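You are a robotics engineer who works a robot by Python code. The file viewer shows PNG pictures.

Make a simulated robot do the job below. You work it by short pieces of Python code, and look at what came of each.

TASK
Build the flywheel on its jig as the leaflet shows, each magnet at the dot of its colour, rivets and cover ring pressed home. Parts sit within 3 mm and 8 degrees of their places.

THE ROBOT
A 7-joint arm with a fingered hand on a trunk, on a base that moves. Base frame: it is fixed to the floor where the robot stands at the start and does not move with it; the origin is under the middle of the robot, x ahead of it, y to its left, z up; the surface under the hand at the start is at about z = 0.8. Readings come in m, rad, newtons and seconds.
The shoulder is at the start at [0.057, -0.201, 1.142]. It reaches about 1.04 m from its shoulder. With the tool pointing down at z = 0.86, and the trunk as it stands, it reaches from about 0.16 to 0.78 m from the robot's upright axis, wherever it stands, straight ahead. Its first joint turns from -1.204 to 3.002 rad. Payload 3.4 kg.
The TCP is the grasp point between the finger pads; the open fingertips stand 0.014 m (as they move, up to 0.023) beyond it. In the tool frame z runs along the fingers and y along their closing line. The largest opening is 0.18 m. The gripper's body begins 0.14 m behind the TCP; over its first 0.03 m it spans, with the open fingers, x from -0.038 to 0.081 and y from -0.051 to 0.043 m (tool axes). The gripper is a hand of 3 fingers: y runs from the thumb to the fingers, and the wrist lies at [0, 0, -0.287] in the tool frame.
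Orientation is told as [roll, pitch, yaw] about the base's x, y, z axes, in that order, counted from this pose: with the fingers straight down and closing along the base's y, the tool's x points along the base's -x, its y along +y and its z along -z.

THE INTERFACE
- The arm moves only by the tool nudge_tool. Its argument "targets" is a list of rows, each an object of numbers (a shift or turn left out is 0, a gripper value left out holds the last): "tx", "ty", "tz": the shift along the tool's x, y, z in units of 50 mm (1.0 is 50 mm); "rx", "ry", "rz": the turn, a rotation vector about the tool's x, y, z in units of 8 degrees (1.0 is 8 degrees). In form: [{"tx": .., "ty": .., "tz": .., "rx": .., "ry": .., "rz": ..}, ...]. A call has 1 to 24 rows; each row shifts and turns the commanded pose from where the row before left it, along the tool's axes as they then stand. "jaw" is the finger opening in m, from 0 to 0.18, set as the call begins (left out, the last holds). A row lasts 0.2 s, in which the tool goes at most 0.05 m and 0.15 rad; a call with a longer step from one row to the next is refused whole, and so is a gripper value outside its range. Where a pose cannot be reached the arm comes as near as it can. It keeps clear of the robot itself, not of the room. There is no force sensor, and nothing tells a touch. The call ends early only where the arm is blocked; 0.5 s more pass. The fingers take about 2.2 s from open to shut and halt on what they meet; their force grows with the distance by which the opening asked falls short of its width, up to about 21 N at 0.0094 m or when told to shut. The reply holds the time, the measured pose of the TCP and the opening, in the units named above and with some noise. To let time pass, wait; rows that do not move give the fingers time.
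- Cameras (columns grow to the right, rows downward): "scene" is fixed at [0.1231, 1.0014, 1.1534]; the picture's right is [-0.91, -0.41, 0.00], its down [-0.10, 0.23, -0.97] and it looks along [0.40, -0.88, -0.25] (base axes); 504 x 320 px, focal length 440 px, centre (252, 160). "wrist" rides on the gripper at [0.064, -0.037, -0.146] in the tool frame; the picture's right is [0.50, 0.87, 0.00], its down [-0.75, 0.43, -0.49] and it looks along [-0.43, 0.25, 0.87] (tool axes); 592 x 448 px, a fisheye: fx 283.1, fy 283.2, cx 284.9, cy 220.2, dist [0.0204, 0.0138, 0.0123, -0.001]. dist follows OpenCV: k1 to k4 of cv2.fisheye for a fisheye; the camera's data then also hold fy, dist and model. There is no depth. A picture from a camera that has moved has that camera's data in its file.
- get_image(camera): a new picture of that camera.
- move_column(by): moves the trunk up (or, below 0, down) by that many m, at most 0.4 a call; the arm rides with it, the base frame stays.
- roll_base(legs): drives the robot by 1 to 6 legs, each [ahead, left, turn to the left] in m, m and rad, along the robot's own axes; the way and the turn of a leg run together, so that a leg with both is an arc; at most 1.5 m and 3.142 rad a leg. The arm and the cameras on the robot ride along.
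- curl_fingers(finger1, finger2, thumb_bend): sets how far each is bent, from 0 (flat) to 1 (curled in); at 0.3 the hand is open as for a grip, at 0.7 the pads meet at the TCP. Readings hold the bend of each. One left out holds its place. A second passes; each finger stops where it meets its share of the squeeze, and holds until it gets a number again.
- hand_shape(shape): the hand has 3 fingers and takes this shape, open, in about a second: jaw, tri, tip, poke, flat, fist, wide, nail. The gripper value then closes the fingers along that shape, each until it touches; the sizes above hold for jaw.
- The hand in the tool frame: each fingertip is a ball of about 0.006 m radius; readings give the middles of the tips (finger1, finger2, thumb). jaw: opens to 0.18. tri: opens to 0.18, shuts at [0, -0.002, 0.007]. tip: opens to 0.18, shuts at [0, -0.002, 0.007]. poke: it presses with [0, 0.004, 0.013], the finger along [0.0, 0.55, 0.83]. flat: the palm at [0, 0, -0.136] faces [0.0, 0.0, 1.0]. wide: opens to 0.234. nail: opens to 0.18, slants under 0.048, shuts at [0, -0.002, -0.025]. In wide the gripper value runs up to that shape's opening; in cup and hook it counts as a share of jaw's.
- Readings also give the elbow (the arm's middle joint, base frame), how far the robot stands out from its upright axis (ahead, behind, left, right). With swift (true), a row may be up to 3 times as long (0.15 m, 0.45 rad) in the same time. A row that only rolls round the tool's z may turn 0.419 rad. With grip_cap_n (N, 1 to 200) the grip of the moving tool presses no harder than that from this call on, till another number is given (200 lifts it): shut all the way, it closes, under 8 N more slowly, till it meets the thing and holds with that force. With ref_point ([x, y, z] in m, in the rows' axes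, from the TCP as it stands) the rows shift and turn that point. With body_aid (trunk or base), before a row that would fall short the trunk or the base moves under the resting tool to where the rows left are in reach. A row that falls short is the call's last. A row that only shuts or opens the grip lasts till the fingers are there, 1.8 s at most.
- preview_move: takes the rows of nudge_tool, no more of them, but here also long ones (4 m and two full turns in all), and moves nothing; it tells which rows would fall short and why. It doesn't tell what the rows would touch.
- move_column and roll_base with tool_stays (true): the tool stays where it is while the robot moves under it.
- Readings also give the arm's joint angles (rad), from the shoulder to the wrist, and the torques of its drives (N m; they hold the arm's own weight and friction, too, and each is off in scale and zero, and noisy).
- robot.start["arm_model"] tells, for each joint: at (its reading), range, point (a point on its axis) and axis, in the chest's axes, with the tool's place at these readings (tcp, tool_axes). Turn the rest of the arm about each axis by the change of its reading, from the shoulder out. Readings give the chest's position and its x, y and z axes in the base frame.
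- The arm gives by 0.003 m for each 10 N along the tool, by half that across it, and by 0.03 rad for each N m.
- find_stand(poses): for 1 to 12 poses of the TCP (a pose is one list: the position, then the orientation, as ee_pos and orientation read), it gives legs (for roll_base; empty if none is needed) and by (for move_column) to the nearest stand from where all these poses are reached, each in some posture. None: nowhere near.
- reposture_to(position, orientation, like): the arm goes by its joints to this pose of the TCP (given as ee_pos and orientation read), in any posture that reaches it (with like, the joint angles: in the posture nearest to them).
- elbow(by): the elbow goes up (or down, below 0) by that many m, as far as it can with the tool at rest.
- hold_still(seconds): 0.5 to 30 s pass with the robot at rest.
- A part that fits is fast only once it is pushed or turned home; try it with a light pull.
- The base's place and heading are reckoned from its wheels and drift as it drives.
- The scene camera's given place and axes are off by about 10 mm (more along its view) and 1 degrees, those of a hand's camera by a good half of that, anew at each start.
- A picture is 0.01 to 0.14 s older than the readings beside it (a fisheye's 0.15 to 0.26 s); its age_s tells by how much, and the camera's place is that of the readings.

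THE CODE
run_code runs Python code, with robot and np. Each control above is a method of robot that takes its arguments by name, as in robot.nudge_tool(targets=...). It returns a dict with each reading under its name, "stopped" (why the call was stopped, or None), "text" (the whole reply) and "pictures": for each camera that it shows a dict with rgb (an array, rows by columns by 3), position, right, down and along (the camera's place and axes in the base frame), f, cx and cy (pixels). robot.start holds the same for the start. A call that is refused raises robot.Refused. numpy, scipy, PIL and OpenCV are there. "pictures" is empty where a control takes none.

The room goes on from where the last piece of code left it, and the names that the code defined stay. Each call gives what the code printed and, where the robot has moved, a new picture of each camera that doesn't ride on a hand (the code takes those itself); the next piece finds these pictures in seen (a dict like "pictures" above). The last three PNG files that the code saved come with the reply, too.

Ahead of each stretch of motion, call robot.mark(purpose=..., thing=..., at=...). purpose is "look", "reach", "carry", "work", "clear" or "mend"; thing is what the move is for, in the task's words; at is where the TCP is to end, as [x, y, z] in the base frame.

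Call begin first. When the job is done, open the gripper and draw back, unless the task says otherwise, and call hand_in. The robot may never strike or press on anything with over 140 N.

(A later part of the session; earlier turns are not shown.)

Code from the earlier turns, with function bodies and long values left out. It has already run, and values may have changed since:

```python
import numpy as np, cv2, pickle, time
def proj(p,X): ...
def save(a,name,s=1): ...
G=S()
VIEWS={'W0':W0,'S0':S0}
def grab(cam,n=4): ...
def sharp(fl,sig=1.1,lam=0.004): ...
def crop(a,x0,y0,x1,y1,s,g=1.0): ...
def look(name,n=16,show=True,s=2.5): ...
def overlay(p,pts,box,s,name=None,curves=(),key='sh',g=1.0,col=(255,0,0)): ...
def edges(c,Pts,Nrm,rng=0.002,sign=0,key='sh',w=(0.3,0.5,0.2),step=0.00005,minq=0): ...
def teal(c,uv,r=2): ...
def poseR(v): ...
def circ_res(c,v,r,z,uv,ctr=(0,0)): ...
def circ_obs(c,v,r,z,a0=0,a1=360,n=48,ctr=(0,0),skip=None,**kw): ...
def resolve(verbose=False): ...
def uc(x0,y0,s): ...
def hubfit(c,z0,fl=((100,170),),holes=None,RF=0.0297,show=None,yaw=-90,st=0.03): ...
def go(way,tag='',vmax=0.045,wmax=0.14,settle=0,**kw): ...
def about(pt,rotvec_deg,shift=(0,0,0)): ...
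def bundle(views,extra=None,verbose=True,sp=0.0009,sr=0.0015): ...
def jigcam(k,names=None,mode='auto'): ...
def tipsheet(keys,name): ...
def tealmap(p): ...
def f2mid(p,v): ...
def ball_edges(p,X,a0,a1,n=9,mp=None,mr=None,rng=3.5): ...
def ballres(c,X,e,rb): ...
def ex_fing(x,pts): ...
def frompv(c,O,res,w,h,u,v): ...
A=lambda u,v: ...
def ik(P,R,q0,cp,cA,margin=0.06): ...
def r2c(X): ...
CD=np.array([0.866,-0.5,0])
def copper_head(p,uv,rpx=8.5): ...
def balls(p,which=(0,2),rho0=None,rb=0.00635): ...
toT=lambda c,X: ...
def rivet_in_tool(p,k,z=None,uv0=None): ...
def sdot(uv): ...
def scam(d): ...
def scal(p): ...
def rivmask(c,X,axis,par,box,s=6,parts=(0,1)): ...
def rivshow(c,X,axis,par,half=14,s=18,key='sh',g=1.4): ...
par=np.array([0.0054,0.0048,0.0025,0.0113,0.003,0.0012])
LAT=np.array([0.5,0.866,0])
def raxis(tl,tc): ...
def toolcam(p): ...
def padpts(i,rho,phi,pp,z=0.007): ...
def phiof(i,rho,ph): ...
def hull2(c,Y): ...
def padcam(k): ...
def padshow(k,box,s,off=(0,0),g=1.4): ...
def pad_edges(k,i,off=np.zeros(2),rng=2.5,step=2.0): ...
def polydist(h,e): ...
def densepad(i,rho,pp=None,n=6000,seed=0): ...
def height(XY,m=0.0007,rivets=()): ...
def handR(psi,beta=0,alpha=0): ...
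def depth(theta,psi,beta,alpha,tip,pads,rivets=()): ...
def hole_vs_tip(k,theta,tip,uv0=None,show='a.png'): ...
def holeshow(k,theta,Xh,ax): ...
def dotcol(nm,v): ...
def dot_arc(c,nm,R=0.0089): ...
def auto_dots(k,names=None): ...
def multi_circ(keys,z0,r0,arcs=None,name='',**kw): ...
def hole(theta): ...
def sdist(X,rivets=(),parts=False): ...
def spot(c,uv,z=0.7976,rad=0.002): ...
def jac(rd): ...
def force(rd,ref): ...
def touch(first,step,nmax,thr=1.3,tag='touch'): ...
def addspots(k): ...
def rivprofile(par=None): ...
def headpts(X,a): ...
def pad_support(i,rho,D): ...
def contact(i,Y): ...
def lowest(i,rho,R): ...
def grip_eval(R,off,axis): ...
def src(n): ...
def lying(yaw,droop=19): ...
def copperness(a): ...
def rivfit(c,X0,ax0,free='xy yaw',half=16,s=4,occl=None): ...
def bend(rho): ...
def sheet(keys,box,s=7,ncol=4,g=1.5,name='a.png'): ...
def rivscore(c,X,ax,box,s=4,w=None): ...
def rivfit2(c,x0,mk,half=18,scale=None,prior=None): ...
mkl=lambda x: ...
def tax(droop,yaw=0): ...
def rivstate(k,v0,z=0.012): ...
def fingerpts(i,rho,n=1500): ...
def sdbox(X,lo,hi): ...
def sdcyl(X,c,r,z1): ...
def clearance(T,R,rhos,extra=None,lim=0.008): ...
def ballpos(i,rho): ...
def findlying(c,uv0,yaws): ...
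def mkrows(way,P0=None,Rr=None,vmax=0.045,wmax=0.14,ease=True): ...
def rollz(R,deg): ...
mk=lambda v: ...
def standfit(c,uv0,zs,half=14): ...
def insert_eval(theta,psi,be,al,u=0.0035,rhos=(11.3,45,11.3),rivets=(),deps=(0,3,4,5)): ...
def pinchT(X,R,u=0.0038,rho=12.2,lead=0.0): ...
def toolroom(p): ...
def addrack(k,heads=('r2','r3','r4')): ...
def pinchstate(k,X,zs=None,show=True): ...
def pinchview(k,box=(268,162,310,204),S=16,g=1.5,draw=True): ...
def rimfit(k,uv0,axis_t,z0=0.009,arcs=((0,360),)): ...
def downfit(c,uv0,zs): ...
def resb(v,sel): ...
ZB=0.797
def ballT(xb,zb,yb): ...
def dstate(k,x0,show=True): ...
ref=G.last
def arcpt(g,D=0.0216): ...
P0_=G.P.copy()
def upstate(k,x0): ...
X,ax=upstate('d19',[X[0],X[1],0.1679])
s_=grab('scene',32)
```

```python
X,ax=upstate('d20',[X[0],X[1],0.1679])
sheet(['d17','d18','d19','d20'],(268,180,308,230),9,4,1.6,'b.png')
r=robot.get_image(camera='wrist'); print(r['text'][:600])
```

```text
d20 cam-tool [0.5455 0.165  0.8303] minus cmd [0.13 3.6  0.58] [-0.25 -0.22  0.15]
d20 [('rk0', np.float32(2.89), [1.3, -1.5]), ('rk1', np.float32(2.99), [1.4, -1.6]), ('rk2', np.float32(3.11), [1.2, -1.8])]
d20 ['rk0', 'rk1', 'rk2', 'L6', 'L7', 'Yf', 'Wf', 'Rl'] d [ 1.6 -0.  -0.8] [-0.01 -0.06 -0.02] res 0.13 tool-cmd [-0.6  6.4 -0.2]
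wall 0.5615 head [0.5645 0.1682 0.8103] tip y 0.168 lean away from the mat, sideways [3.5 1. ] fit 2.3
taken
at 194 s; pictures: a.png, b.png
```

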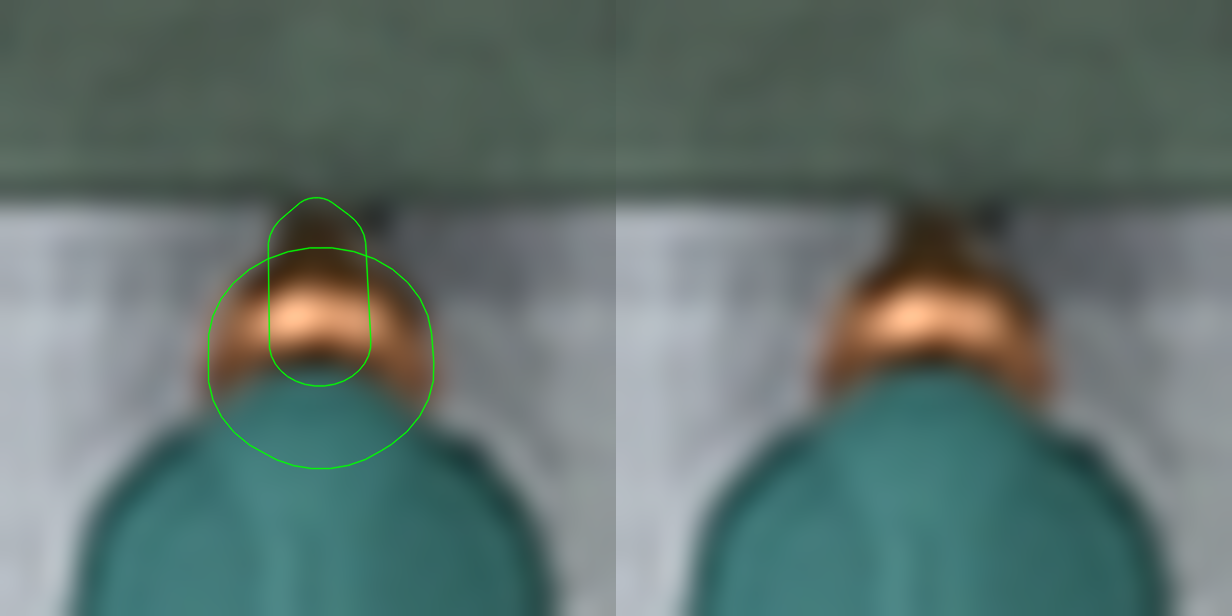

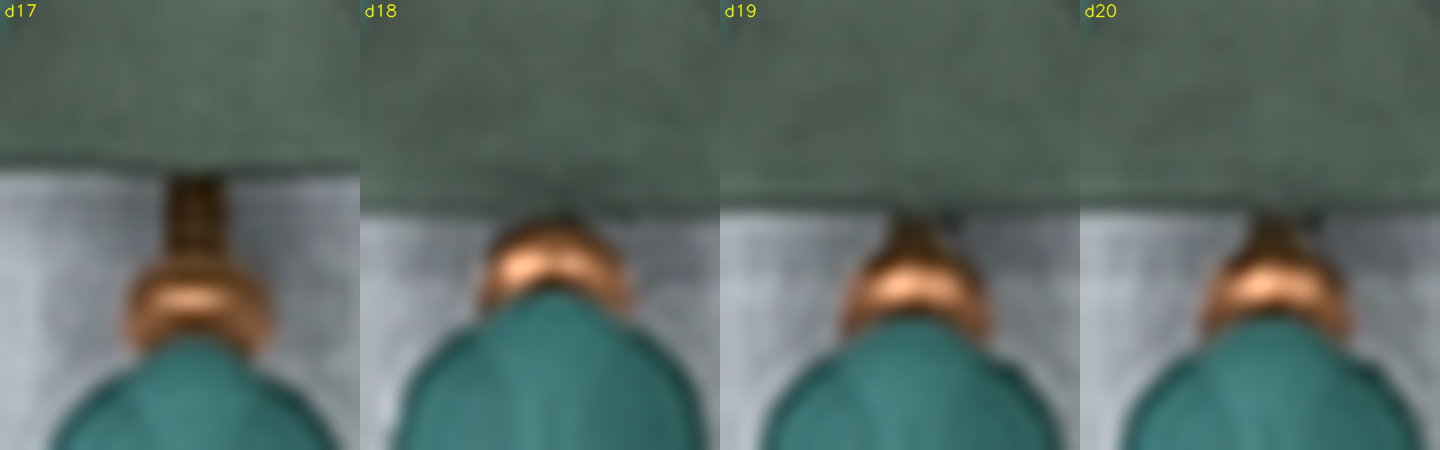

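```python
go([(G.P+[-0.0018,-0.0002,0.0009],None)],'ease',settle=3); print(force(G.last,ref))
X,ax=upstate('d21',[X[0],X[1],0.1679])
sheet(['d18','d19','d21'],(268,180,308,230),10,3,1.6,'b.png')
```

```text
ease t=195.3 pos=[0.5461 0.1629 0.8313] err_mm=[2.5 1.7 0.7] rpy=[  0.   -0.2 -29.9] rerr=[-0.11 -0.2   0.09] w=0.0312 stop=None
   q [1.738, 0.84, -1.684, 1.785, 1.571, -1.487, -0.103] tips [[0.0185, 0.0105, 0.0075], [-0.0198, 0.0116, 0.0069], [0.0, -0.0225, 0.0071]] bend [0.63, 0.63, 0.63]
[ 0.6 -0.1 -0. ]
d21 cam-tool [0.5455 0.1643 0.83  ] minus cmd [ 1.99  3.1  -0.59] [-0.25 -0.17  0.15]
d21 [('rk0', np.float32(2.87), [-0.3, -0.2]), ('rk1', np.float32(3.0), [0.0, -0.2]), ('rk2', np.float32(3.1), [-0.0, -0.1])]
d21 ['rk0', 'rk1', 'rk2', 'L6', 'L7', 'Yf', 'Wf', 'Rl'] d [-0.1 -0.1  0.2] [ 0.02 -0.1  -0.03] res 0.2 tool-cmd [-0.4  5.9 -0.4]
wall 0.5614 head [0.5648 0.1678 0.8102] tip y 0.1679 lean away from the mat, sideways [ 4.9 -0.6] fit 2.7
at 195 s; pictures: scene, a.png, b.png
```

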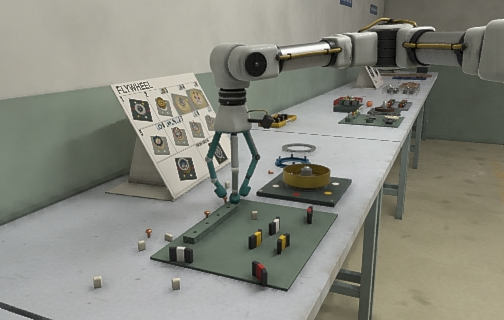

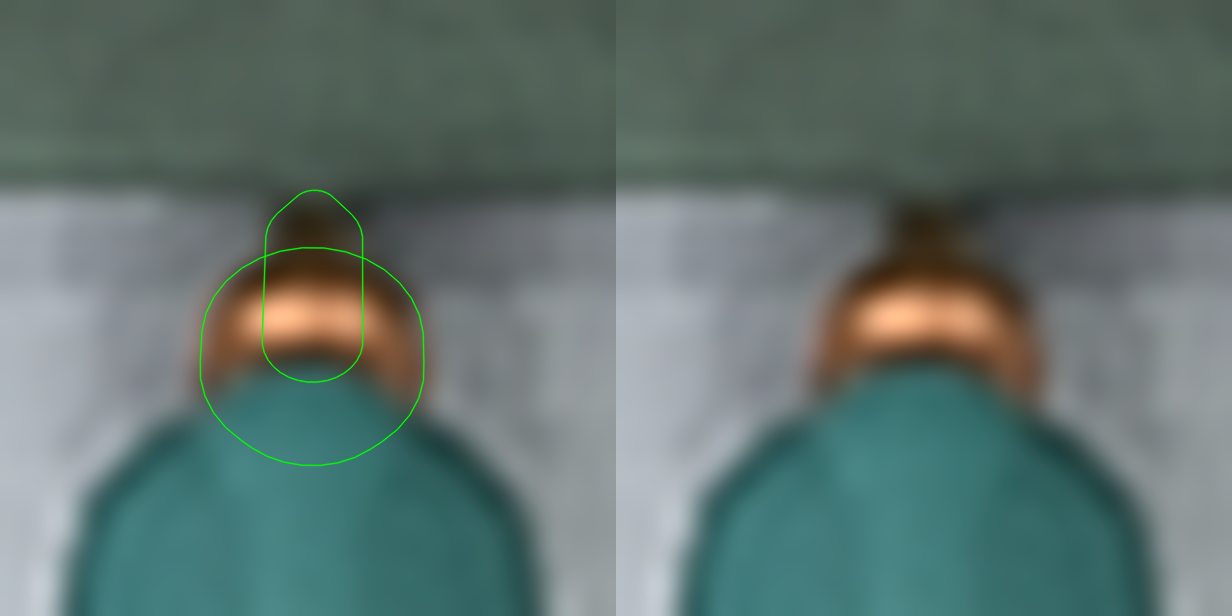

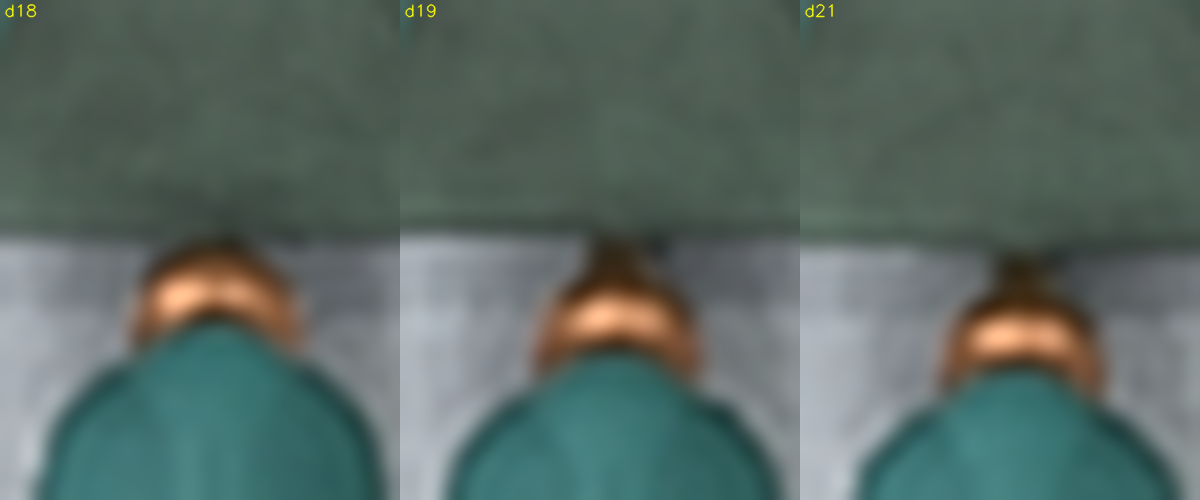

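```python
go([(G.P+[-0.0012,0.0001,0.0003],None)],'nudge',settle=3); print(force(G.last,ref))
X,ax=upstate('d22',[X[0],X[1],0.1679])
sheet(['d19','d21','d22'],(268,180,308,230),10,3,1.6,'b.png')
```

```text
nudge t=196.3 pos=[0.5455 0.1638 0.8323] err_mm=[3.1 2.5 1.4] rpy=[ -0.1  -0.5 -29.9] rerr=[-0.33 -0.34  0.15] w=0.0296 stop=None
   q [1.738, 0.84, -1.684, 1.789, 1.571, -1.489, -0.099] tips [[0.0185, 0.0105, 0.0075], [-0.0182, 0.0099, 0.0087], [0.0, -0.0225, 0.0071]] bend [0.63, 0.64, 0.63]
[ 0.9 -0.2 -0.4]
d22 cam-tool [0.5459 0.1637 0.8301] minus cmd [ 3.54  2.37 -0.81] [-0.24 -0.3   0.1 ]
d22 [('rk0', np.float32(2.86), [-1.3, 1.3]), ('rk1', np.float32(2.97), [-1.2, 1.3]), ('rk2', np.float32(3.11), [-1.5, 1.6])]
d22 ['rk0', 'rk1', 'rk2', 'L6', 'L7', 'Yf', 'Wf', 'Rl'] d [-1.1  1.  -0.1] [-0.01  0.03 -0.  ] res 0.17 tool-cmd [ 0.1  6.2 -0.9]
wall 0.5614 head [0.5635 0.1678 0.8103] tip y 0.1679 lean away from the mat, sideways [-0.2 -0.5] fit 3.2
at 196 s; pictures: scene, a.png, b.png
```

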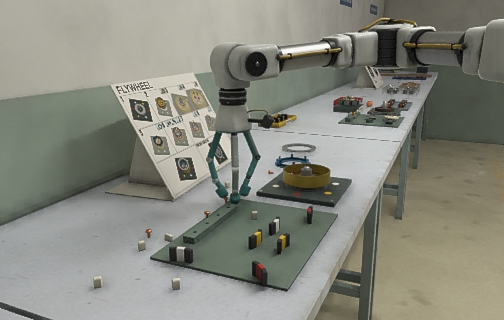

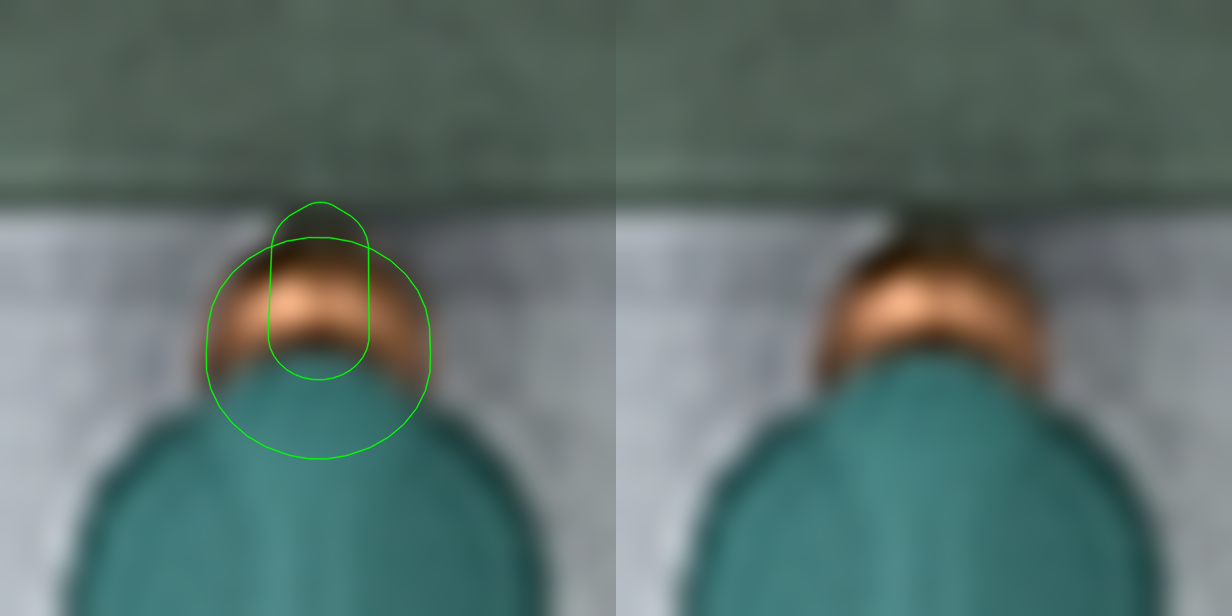

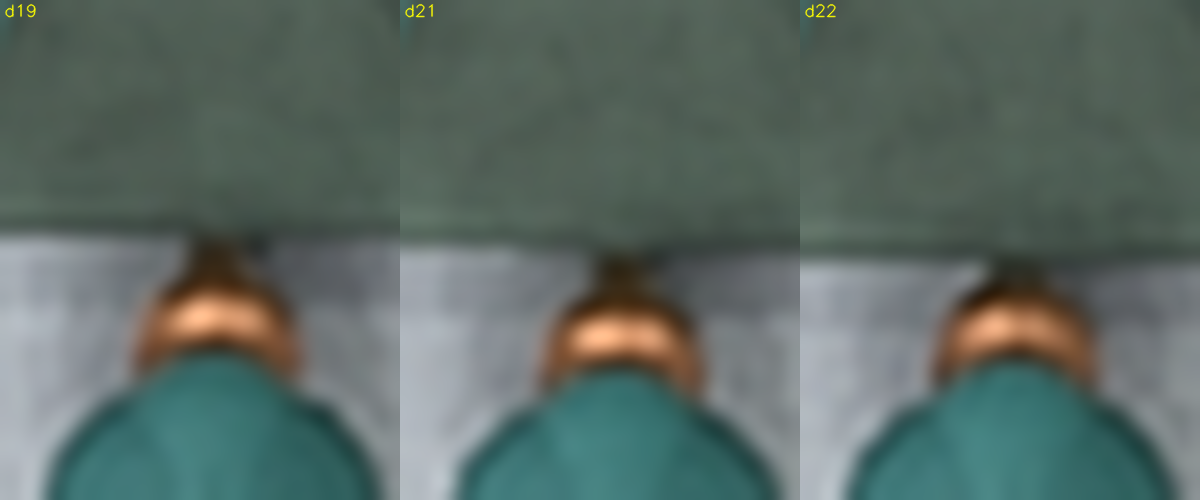

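```python
go([(G.P+[-0.0003,0,0.0008],None),(G.P+[-0.0003,0,0.002],None),(G.P+[0.001,0,0.004],None)],'lift off',settle=3)
X,ax=upstate('d23',[X[0],X[1],0.1679])
s_=grab('scene',32); s_['sh']=sharp(s_['fl'],0.6,0.01); save(crop(s_['sh'],195,178,245,213,20,1.2),'b.png')
```

```text
lift off t=197.7 pos=[0.5452 0.1625 0.837 ] err_mm=[1.8 1.2 2.1] rpy=[  0.   -0.2 -30. ] rerr=[-0.11 -0.2   0.03] w=0.0306 stop=None
   q [1.744, 0.84, -1.679, 1.789, 1.576, -1.496, -0.101] tips [[0.0185, 0.0105, 0.0075], [-0.0174, 0.0103, 0.0071], [0.0, -0.0225, 0.0071]] bend [0.63, 0.63, 0.63]
d23 cam-tool [0.5453 0.1647 0.8358] minus cmd [1.97 3.4  0.9 ] [-0.18 -0.16  0.17]
d23 [('rk0', np.float32(2.86), [1.1, 0.9]), ('rk1', np.float32(3.0), [1.2, 1.0]), ('rk2', np.float32(3.11), [1.0, 1.2])]
d23 ['rk0', 'rk1', 'rk2', 'L6', 'L7', 'Yf', 'Wf', 'Rl'] d [-0.4  0.  -1.4] [-0.04 -0.04 -0.06] res 0.14 tool-cmd [-0.7  6.3 -0.5]
wall 0.5616 head [0.5637 0.1677 0.8103] tip y 0.1679 lean away from the mat, sideways [-0.4 -0.7] fit 3.8
at 198 s; pictures: scene, a.png, b.png
```

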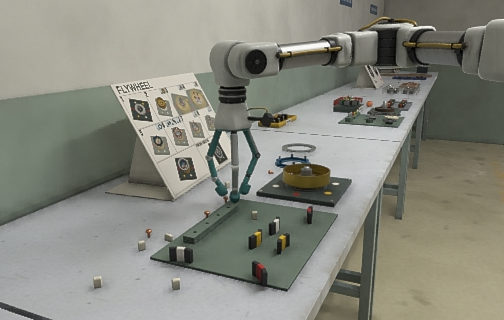

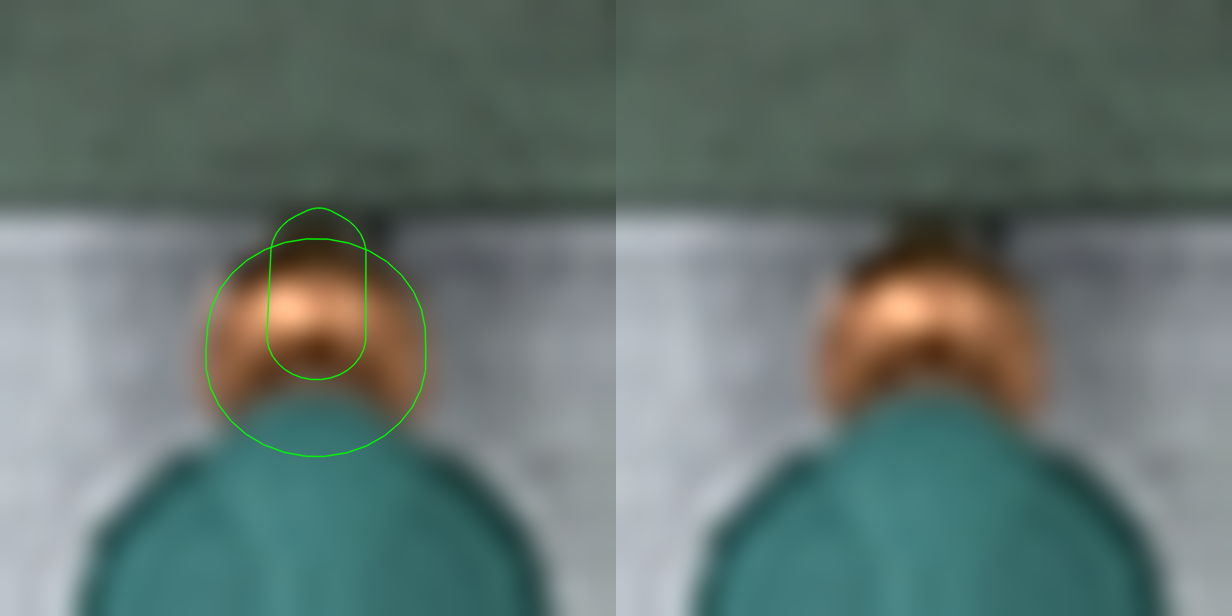

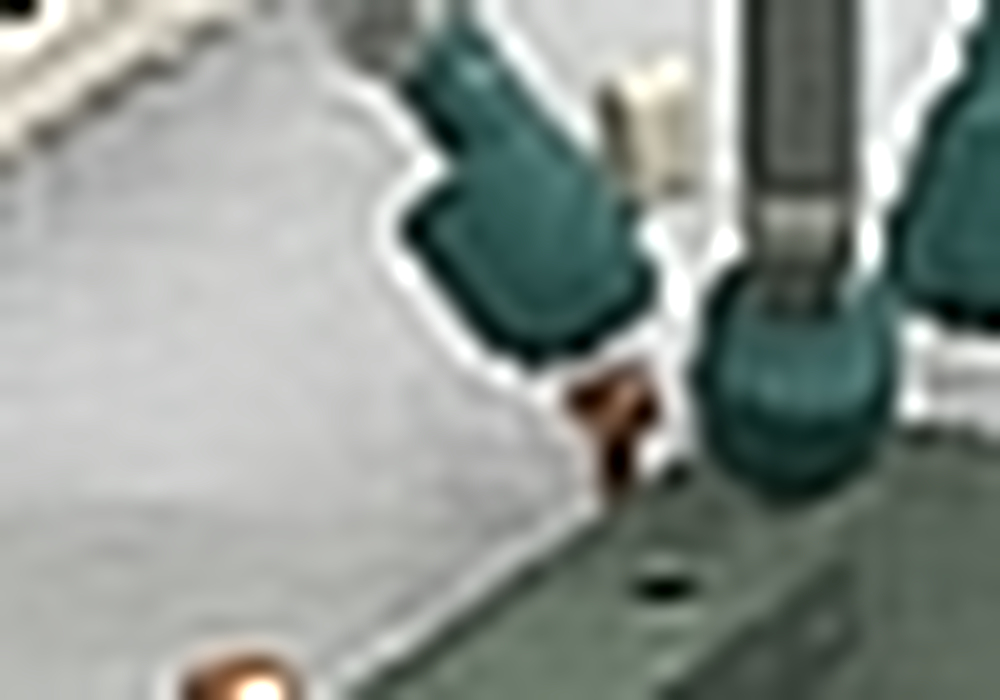

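```python
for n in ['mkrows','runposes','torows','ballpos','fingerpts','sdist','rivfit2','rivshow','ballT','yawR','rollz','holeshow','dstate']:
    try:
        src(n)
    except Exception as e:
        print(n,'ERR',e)
print(CD,LAT,G.P,G.R,G.sd,G.mp,G.mr)
p=look('s0')
print(p['read'])
q=grab('scene',8); save(crop(sharp(q['fl'],1.1,0.01),0,0,504,320,3),'scene.png')
```

```text
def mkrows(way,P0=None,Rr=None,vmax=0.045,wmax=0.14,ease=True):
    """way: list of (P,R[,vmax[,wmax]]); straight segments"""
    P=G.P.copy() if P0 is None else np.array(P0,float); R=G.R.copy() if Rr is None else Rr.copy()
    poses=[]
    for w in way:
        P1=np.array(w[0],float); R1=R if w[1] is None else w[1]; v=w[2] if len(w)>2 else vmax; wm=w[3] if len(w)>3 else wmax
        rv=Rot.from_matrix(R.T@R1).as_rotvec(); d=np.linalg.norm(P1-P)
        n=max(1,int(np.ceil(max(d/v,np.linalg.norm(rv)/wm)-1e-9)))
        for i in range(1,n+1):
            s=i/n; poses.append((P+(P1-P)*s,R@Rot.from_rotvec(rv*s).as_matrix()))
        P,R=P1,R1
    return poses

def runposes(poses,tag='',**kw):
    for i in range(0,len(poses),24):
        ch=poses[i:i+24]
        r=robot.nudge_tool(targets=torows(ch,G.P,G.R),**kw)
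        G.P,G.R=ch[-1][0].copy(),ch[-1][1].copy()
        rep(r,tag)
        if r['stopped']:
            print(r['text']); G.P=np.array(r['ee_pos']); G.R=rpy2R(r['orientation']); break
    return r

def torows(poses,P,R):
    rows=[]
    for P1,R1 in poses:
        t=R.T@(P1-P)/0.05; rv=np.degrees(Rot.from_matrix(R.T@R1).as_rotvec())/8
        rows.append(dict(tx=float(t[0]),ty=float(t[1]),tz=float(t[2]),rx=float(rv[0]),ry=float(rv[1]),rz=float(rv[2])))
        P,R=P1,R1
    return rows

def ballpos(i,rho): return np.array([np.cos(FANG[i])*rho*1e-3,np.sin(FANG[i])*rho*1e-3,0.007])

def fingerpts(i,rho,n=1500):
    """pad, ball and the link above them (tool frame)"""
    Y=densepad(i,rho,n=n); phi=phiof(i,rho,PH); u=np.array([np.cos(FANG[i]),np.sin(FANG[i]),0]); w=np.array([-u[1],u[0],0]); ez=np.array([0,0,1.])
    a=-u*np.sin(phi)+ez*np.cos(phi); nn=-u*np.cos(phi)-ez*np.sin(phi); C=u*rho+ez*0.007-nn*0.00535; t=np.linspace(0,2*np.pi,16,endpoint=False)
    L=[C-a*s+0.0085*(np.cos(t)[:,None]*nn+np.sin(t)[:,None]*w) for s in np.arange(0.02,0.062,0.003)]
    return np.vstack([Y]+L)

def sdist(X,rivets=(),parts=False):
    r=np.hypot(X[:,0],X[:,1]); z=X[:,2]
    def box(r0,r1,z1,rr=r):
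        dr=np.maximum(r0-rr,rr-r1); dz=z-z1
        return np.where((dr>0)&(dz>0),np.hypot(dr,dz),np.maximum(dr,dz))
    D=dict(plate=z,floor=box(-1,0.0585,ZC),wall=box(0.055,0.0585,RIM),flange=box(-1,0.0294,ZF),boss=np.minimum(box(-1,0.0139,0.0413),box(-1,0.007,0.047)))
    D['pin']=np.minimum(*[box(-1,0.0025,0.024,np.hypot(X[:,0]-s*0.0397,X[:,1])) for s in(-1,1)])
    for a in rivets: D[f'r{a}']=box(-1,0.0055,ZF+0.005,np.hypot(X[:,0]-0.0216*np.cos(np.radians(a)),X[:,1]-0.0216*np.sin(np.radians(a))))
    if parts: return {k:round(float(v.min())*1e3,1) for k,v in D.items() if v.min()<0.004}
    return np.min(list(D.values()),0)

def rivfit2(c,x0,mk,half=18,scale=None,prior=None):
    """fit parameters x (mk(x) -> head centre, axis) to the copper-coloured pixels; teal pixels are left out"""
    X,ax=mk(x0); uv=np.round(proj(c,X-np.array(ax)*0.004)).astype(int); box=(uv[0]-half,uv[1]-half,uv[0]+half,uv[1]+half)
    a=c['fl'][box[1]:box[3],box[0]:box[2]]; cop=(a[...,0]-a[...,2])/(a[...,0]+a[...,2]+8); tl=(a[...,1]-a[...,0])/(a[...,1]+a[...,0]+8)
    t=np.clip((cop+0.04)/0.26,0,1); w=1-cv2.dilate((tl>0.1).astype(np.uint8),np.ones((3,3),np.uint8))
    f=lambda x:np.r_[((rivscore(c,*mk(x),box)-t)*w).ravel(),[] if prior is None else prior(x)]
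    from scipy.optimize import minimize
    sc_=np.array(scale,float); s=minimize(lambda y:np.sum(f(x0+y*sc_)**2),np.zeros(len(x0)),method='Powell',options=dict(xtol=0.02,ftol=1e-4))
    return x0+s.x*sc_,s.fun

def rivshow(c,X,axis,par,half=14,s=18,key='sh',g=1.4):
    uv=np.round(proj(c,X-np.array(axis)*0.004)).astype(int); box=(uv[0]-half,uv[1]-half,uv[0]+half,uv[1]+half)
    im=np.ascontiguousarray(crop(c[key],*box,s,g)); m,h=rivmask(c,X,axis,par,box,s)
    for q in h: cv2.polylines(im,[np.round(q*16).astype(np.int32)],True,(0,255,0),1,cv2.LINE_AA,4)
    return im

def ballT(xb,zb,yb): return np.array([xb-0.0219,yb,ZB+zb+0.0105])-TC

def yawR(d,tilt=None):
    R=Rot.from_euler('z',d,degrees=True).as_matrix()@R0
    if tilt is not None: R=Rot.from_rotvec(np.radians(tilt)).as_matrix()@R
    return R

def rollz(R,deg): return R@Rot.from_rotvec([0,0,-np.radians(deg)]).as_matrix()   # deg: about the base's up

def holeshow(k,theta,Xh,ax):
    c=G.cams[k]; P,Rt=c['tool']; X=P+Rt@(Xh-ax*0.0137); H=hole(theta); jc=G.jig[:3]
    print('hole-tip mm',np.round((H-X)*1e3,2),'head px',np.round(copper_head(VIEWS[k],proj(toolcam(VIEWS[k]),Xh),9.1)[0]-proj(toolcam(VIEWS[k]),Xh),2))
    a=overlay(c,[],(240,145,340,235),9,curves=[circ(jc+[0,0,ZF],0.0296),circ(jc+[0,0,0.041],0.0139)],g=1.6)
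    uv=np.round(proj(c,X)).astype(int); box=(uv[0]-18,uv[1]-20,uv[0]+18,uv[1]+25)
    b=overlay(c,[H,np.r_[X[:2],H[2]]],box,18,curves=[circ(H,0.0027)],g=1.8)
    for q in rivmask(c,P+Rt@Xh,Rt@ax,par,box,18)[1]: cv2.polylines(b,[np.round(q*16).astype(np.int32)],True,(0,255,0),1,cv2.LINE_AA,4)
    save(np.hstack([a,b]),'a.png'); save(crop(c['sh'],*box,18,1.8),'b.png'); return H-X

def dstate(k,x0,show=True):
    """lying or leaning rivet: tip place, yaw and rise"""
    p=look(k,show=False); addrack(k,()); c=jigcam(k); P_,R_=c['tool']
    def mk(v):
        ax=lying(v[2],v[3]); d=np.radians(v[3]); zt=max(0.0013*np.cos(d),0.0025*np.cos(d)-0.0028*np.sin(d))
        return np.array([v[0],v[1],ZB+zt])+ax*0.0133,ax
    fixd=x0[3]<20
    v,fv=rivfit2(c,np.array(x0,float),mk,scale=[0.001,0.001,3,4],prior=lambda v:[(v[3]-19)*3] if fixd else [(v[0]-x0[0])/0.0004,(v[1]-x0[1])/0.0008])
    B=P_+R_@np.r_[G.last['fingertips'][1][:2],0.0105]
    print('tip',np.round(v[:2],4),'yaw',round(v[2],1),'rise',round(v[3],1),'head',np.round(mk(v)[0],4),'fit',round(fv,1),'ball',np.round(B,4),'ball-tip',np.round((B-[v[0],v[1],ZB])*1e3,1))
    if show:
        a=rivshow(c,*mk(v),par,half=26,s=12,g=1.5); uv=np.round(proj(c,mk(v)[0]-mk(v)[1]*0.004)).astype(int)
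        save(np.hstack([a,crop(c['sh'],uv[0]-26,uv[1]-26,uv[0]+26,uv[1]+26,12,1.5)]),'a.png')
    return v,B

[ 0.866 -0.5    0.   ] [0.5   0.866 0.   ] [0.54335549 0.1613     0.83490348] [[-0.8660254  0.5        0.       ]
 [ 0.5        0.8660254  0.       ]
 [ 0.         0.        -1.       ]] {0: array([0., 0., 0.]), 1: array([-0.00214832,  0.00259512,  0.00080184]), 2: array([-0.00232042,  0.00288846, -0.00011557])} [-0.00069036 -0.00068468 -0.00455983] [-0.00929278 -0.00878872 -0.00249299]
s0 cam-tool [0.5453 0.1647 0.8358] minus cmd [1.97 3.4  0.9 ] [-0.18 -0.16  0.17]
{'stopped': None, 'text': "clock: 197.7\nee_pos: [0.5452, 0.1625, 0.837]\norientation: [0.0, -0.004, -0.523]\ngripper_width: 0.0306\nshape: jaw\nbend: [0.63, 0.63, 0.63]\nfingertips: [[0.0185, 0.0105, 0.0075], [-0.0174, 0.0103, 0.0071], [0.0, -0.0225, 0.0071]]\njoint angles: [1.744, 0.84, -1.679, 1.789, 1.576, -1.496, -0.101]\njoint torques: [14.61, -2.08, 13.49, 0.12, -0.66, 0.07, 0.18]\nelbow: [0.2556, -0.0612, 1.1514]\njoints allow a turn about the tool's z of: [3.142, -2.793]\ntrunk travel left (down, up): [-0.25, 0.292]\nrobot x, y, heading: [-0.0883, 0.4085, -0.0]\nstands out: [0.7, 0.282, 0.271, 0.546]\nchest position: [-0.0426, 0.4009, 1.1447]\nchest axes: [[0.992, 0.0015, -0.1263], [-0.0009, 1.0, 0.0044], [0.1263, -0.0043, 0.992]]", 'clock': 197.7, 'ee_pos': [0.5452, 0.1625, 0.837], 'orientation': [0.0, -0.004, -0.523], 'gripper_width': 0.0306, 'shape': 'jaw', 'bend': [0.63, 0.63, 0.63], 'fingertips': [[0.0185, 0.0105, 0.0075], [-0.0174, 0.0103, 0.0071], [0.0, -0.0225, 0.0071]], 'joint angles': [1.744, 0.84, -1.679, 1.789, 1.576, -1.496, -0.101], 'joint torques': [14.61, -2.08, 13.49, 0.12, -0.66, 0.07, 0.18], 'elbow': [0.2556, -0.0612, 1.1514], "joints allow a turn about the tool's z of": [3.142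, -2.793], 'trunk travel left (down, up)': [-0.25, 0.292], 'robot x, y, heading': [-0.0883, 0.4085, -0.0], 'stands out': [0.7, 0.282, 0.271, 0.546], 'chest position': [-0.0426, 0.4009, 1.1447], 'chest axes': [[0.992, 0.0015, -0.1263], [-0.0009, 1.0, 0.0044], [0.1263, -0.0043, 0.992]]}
at 198 s; pictures: s0.png, scene.png
```

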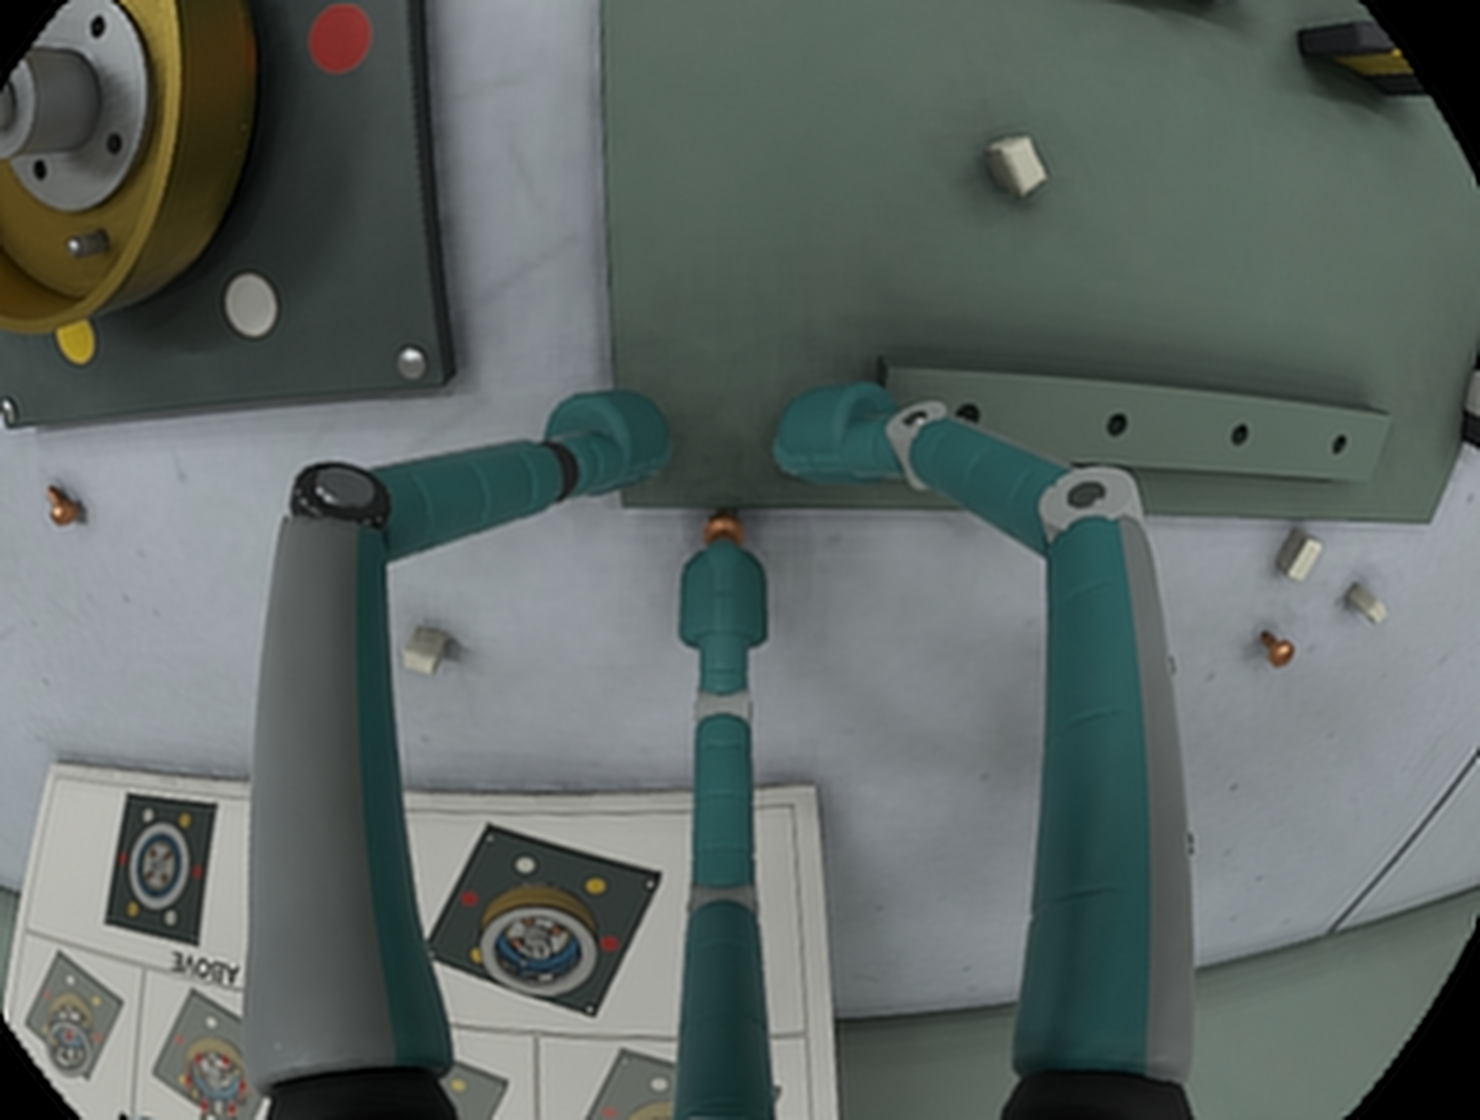

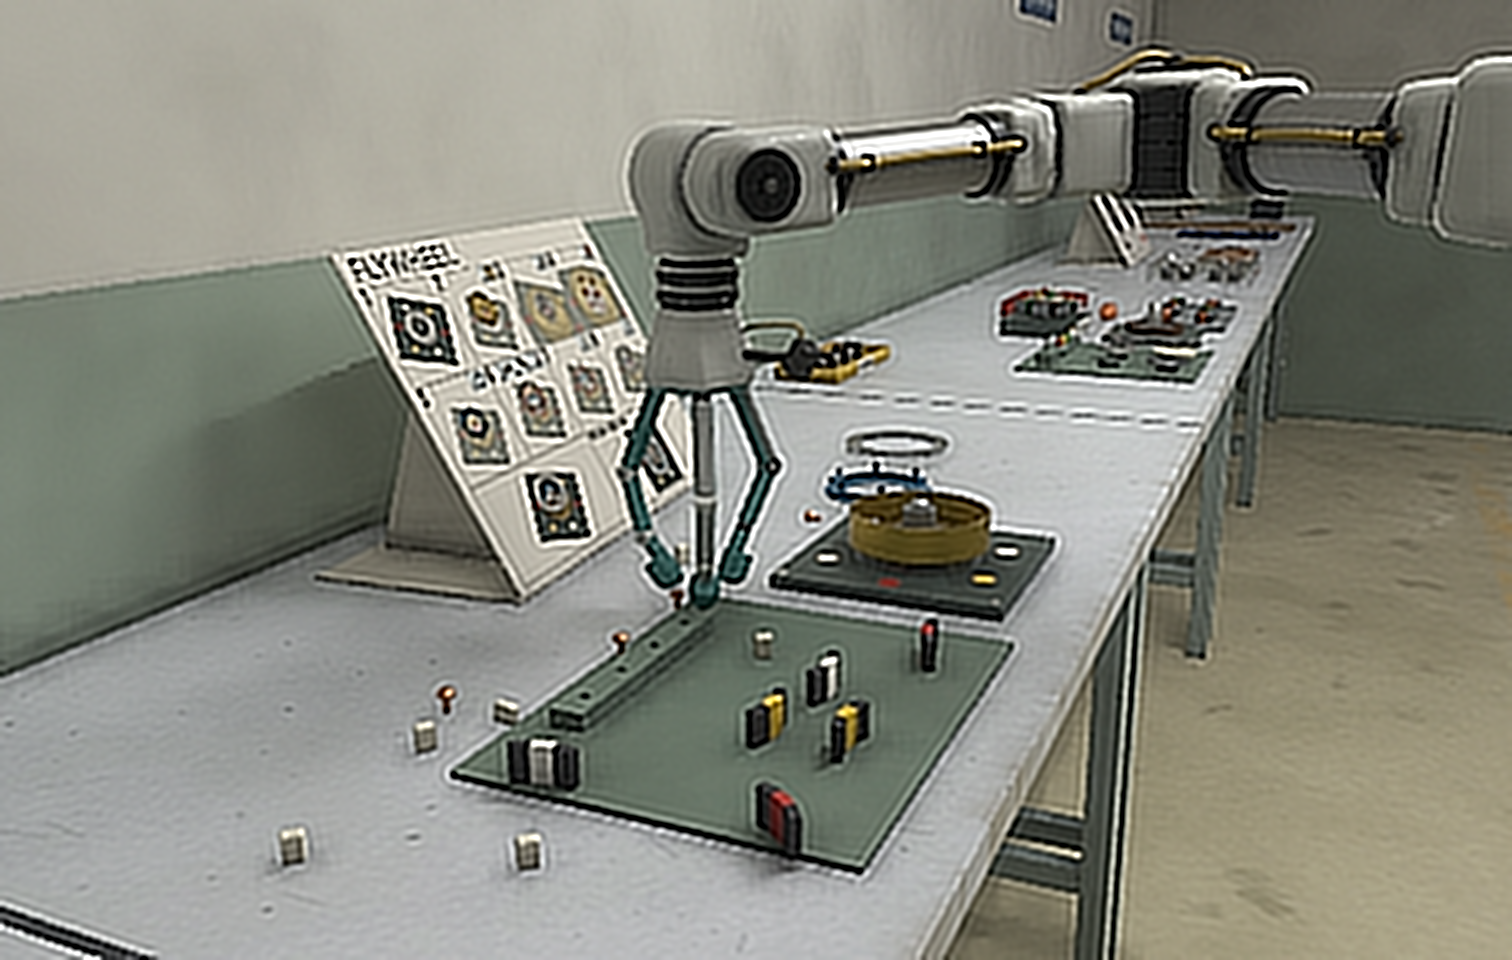

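```python
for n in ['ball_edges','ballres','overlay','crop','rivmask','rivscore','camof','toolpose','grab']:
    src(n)
print(par)
p=VIEWS['s0']; ct=toolcam(p)
def ballcirc(c,B,rb=0.0061,n=48):
    d=B-c['position']; d/=np.linalg.norm(d); a=np.cross(d,[0,0,1.]); a/=np.linalg.norm(a); b=np.cross(d,a); t=np.linspace(0,2*np.pi,n)
    return B+rb*(np.cos(t)[:,None]*a+np.sin(t)[:,None]*b)
T=np.array(p['read']['fingertips']); 
save(overlay(ct,[],(210,145,370,265),9,curves=[ballcirc(ct,np.r_[t[:2],0.0105]) for t in T],g=1.6),'a.png')
save(crop(p['sh'],210,145,370,265,9,1.6),'b.png')
```

```text
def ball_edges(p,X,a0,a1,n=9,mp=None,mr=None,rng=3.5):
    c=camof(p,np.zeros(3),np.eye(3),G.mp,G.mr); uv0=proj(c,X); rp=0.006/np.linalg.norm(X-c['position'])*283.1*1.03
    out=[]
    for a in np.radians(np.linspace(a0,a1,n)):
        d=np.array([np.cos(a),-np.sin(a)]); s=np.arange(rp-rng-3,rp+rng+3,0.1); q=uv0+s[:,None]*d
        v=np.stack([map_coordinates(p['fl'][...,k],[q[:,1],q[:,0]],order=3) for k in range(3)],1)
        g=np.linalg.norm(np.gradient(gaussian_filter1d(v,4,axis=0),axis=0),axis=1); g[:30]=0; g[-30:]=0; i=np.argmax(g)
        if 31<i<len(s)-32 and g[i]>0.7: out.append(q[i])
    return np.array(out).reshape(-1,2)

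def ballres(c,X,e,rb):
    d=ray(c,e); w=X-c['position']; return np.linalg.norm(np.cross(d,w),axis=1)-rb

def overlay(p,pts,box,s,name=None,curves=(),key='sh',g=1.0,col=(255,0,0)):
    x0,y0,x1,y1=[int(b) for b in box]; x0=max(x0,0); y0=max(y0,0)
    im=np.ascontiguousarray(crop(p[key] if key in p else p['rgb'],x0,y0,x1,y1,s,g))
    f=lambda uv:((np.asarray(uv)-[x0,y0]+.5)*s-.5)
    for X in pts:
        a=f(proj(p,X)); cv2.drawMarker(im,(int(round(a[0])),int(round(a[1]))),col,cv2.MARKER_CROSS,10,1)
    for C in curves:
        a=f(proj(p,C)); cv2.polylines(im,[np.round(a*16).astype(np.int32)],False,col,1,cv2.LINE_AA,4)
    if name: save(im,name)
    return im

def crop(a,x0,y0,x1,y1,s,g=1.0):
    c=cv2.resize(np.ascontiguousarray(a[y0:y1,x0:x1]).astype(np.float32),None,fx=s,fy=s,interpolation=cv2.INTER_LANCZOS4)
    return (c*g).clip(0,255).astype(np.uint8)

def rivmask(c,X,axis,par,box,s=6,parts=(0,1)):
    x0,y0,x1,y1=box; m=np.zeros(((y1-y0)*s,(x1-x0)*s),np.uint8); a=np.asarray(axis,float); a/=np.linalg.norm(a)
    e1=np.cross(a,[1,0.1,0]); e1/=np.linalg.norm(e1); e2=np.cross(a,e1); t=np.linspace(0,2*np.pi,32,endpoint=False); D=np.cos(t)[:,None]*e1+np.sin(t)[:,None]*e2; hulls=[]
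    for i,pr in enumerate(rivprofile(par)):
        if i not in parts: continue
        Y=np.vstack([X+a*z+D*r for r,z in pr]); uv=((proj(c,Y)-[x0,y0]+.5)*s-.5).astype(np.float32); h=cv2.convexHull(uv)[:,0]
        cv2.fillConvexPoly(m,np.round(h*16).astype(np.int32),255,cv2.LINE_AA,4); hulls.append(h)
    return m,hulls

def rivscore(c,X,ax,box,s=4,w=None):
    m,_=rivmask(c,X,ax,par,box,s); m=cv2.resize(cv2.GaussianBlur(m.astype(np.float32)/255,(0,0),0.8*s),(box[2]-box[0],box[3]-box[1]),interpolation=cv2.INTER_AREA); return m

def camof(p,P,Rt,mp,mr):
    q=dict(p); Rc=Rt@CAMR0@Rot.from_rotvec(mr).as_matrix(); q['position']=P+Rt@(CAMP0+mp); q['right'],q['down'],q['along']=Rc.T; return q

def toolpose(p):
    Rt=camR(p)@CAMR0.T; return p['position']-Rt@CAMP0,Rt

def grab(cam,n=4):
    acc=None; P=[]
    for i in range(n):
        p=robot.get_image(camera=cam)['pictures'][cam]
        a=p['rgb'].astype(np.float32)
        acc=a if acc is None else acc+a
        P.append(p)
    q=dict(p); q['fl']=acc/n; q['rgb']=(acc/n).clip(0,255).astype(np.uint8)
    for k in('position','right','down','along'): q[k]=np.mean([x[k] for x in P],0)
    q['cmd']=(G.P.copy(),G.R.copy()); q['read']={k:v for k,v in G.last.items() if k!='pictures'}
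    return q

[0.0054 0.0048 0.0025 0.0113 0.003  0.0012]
at 198 s; pictures: a.png, b.png
```

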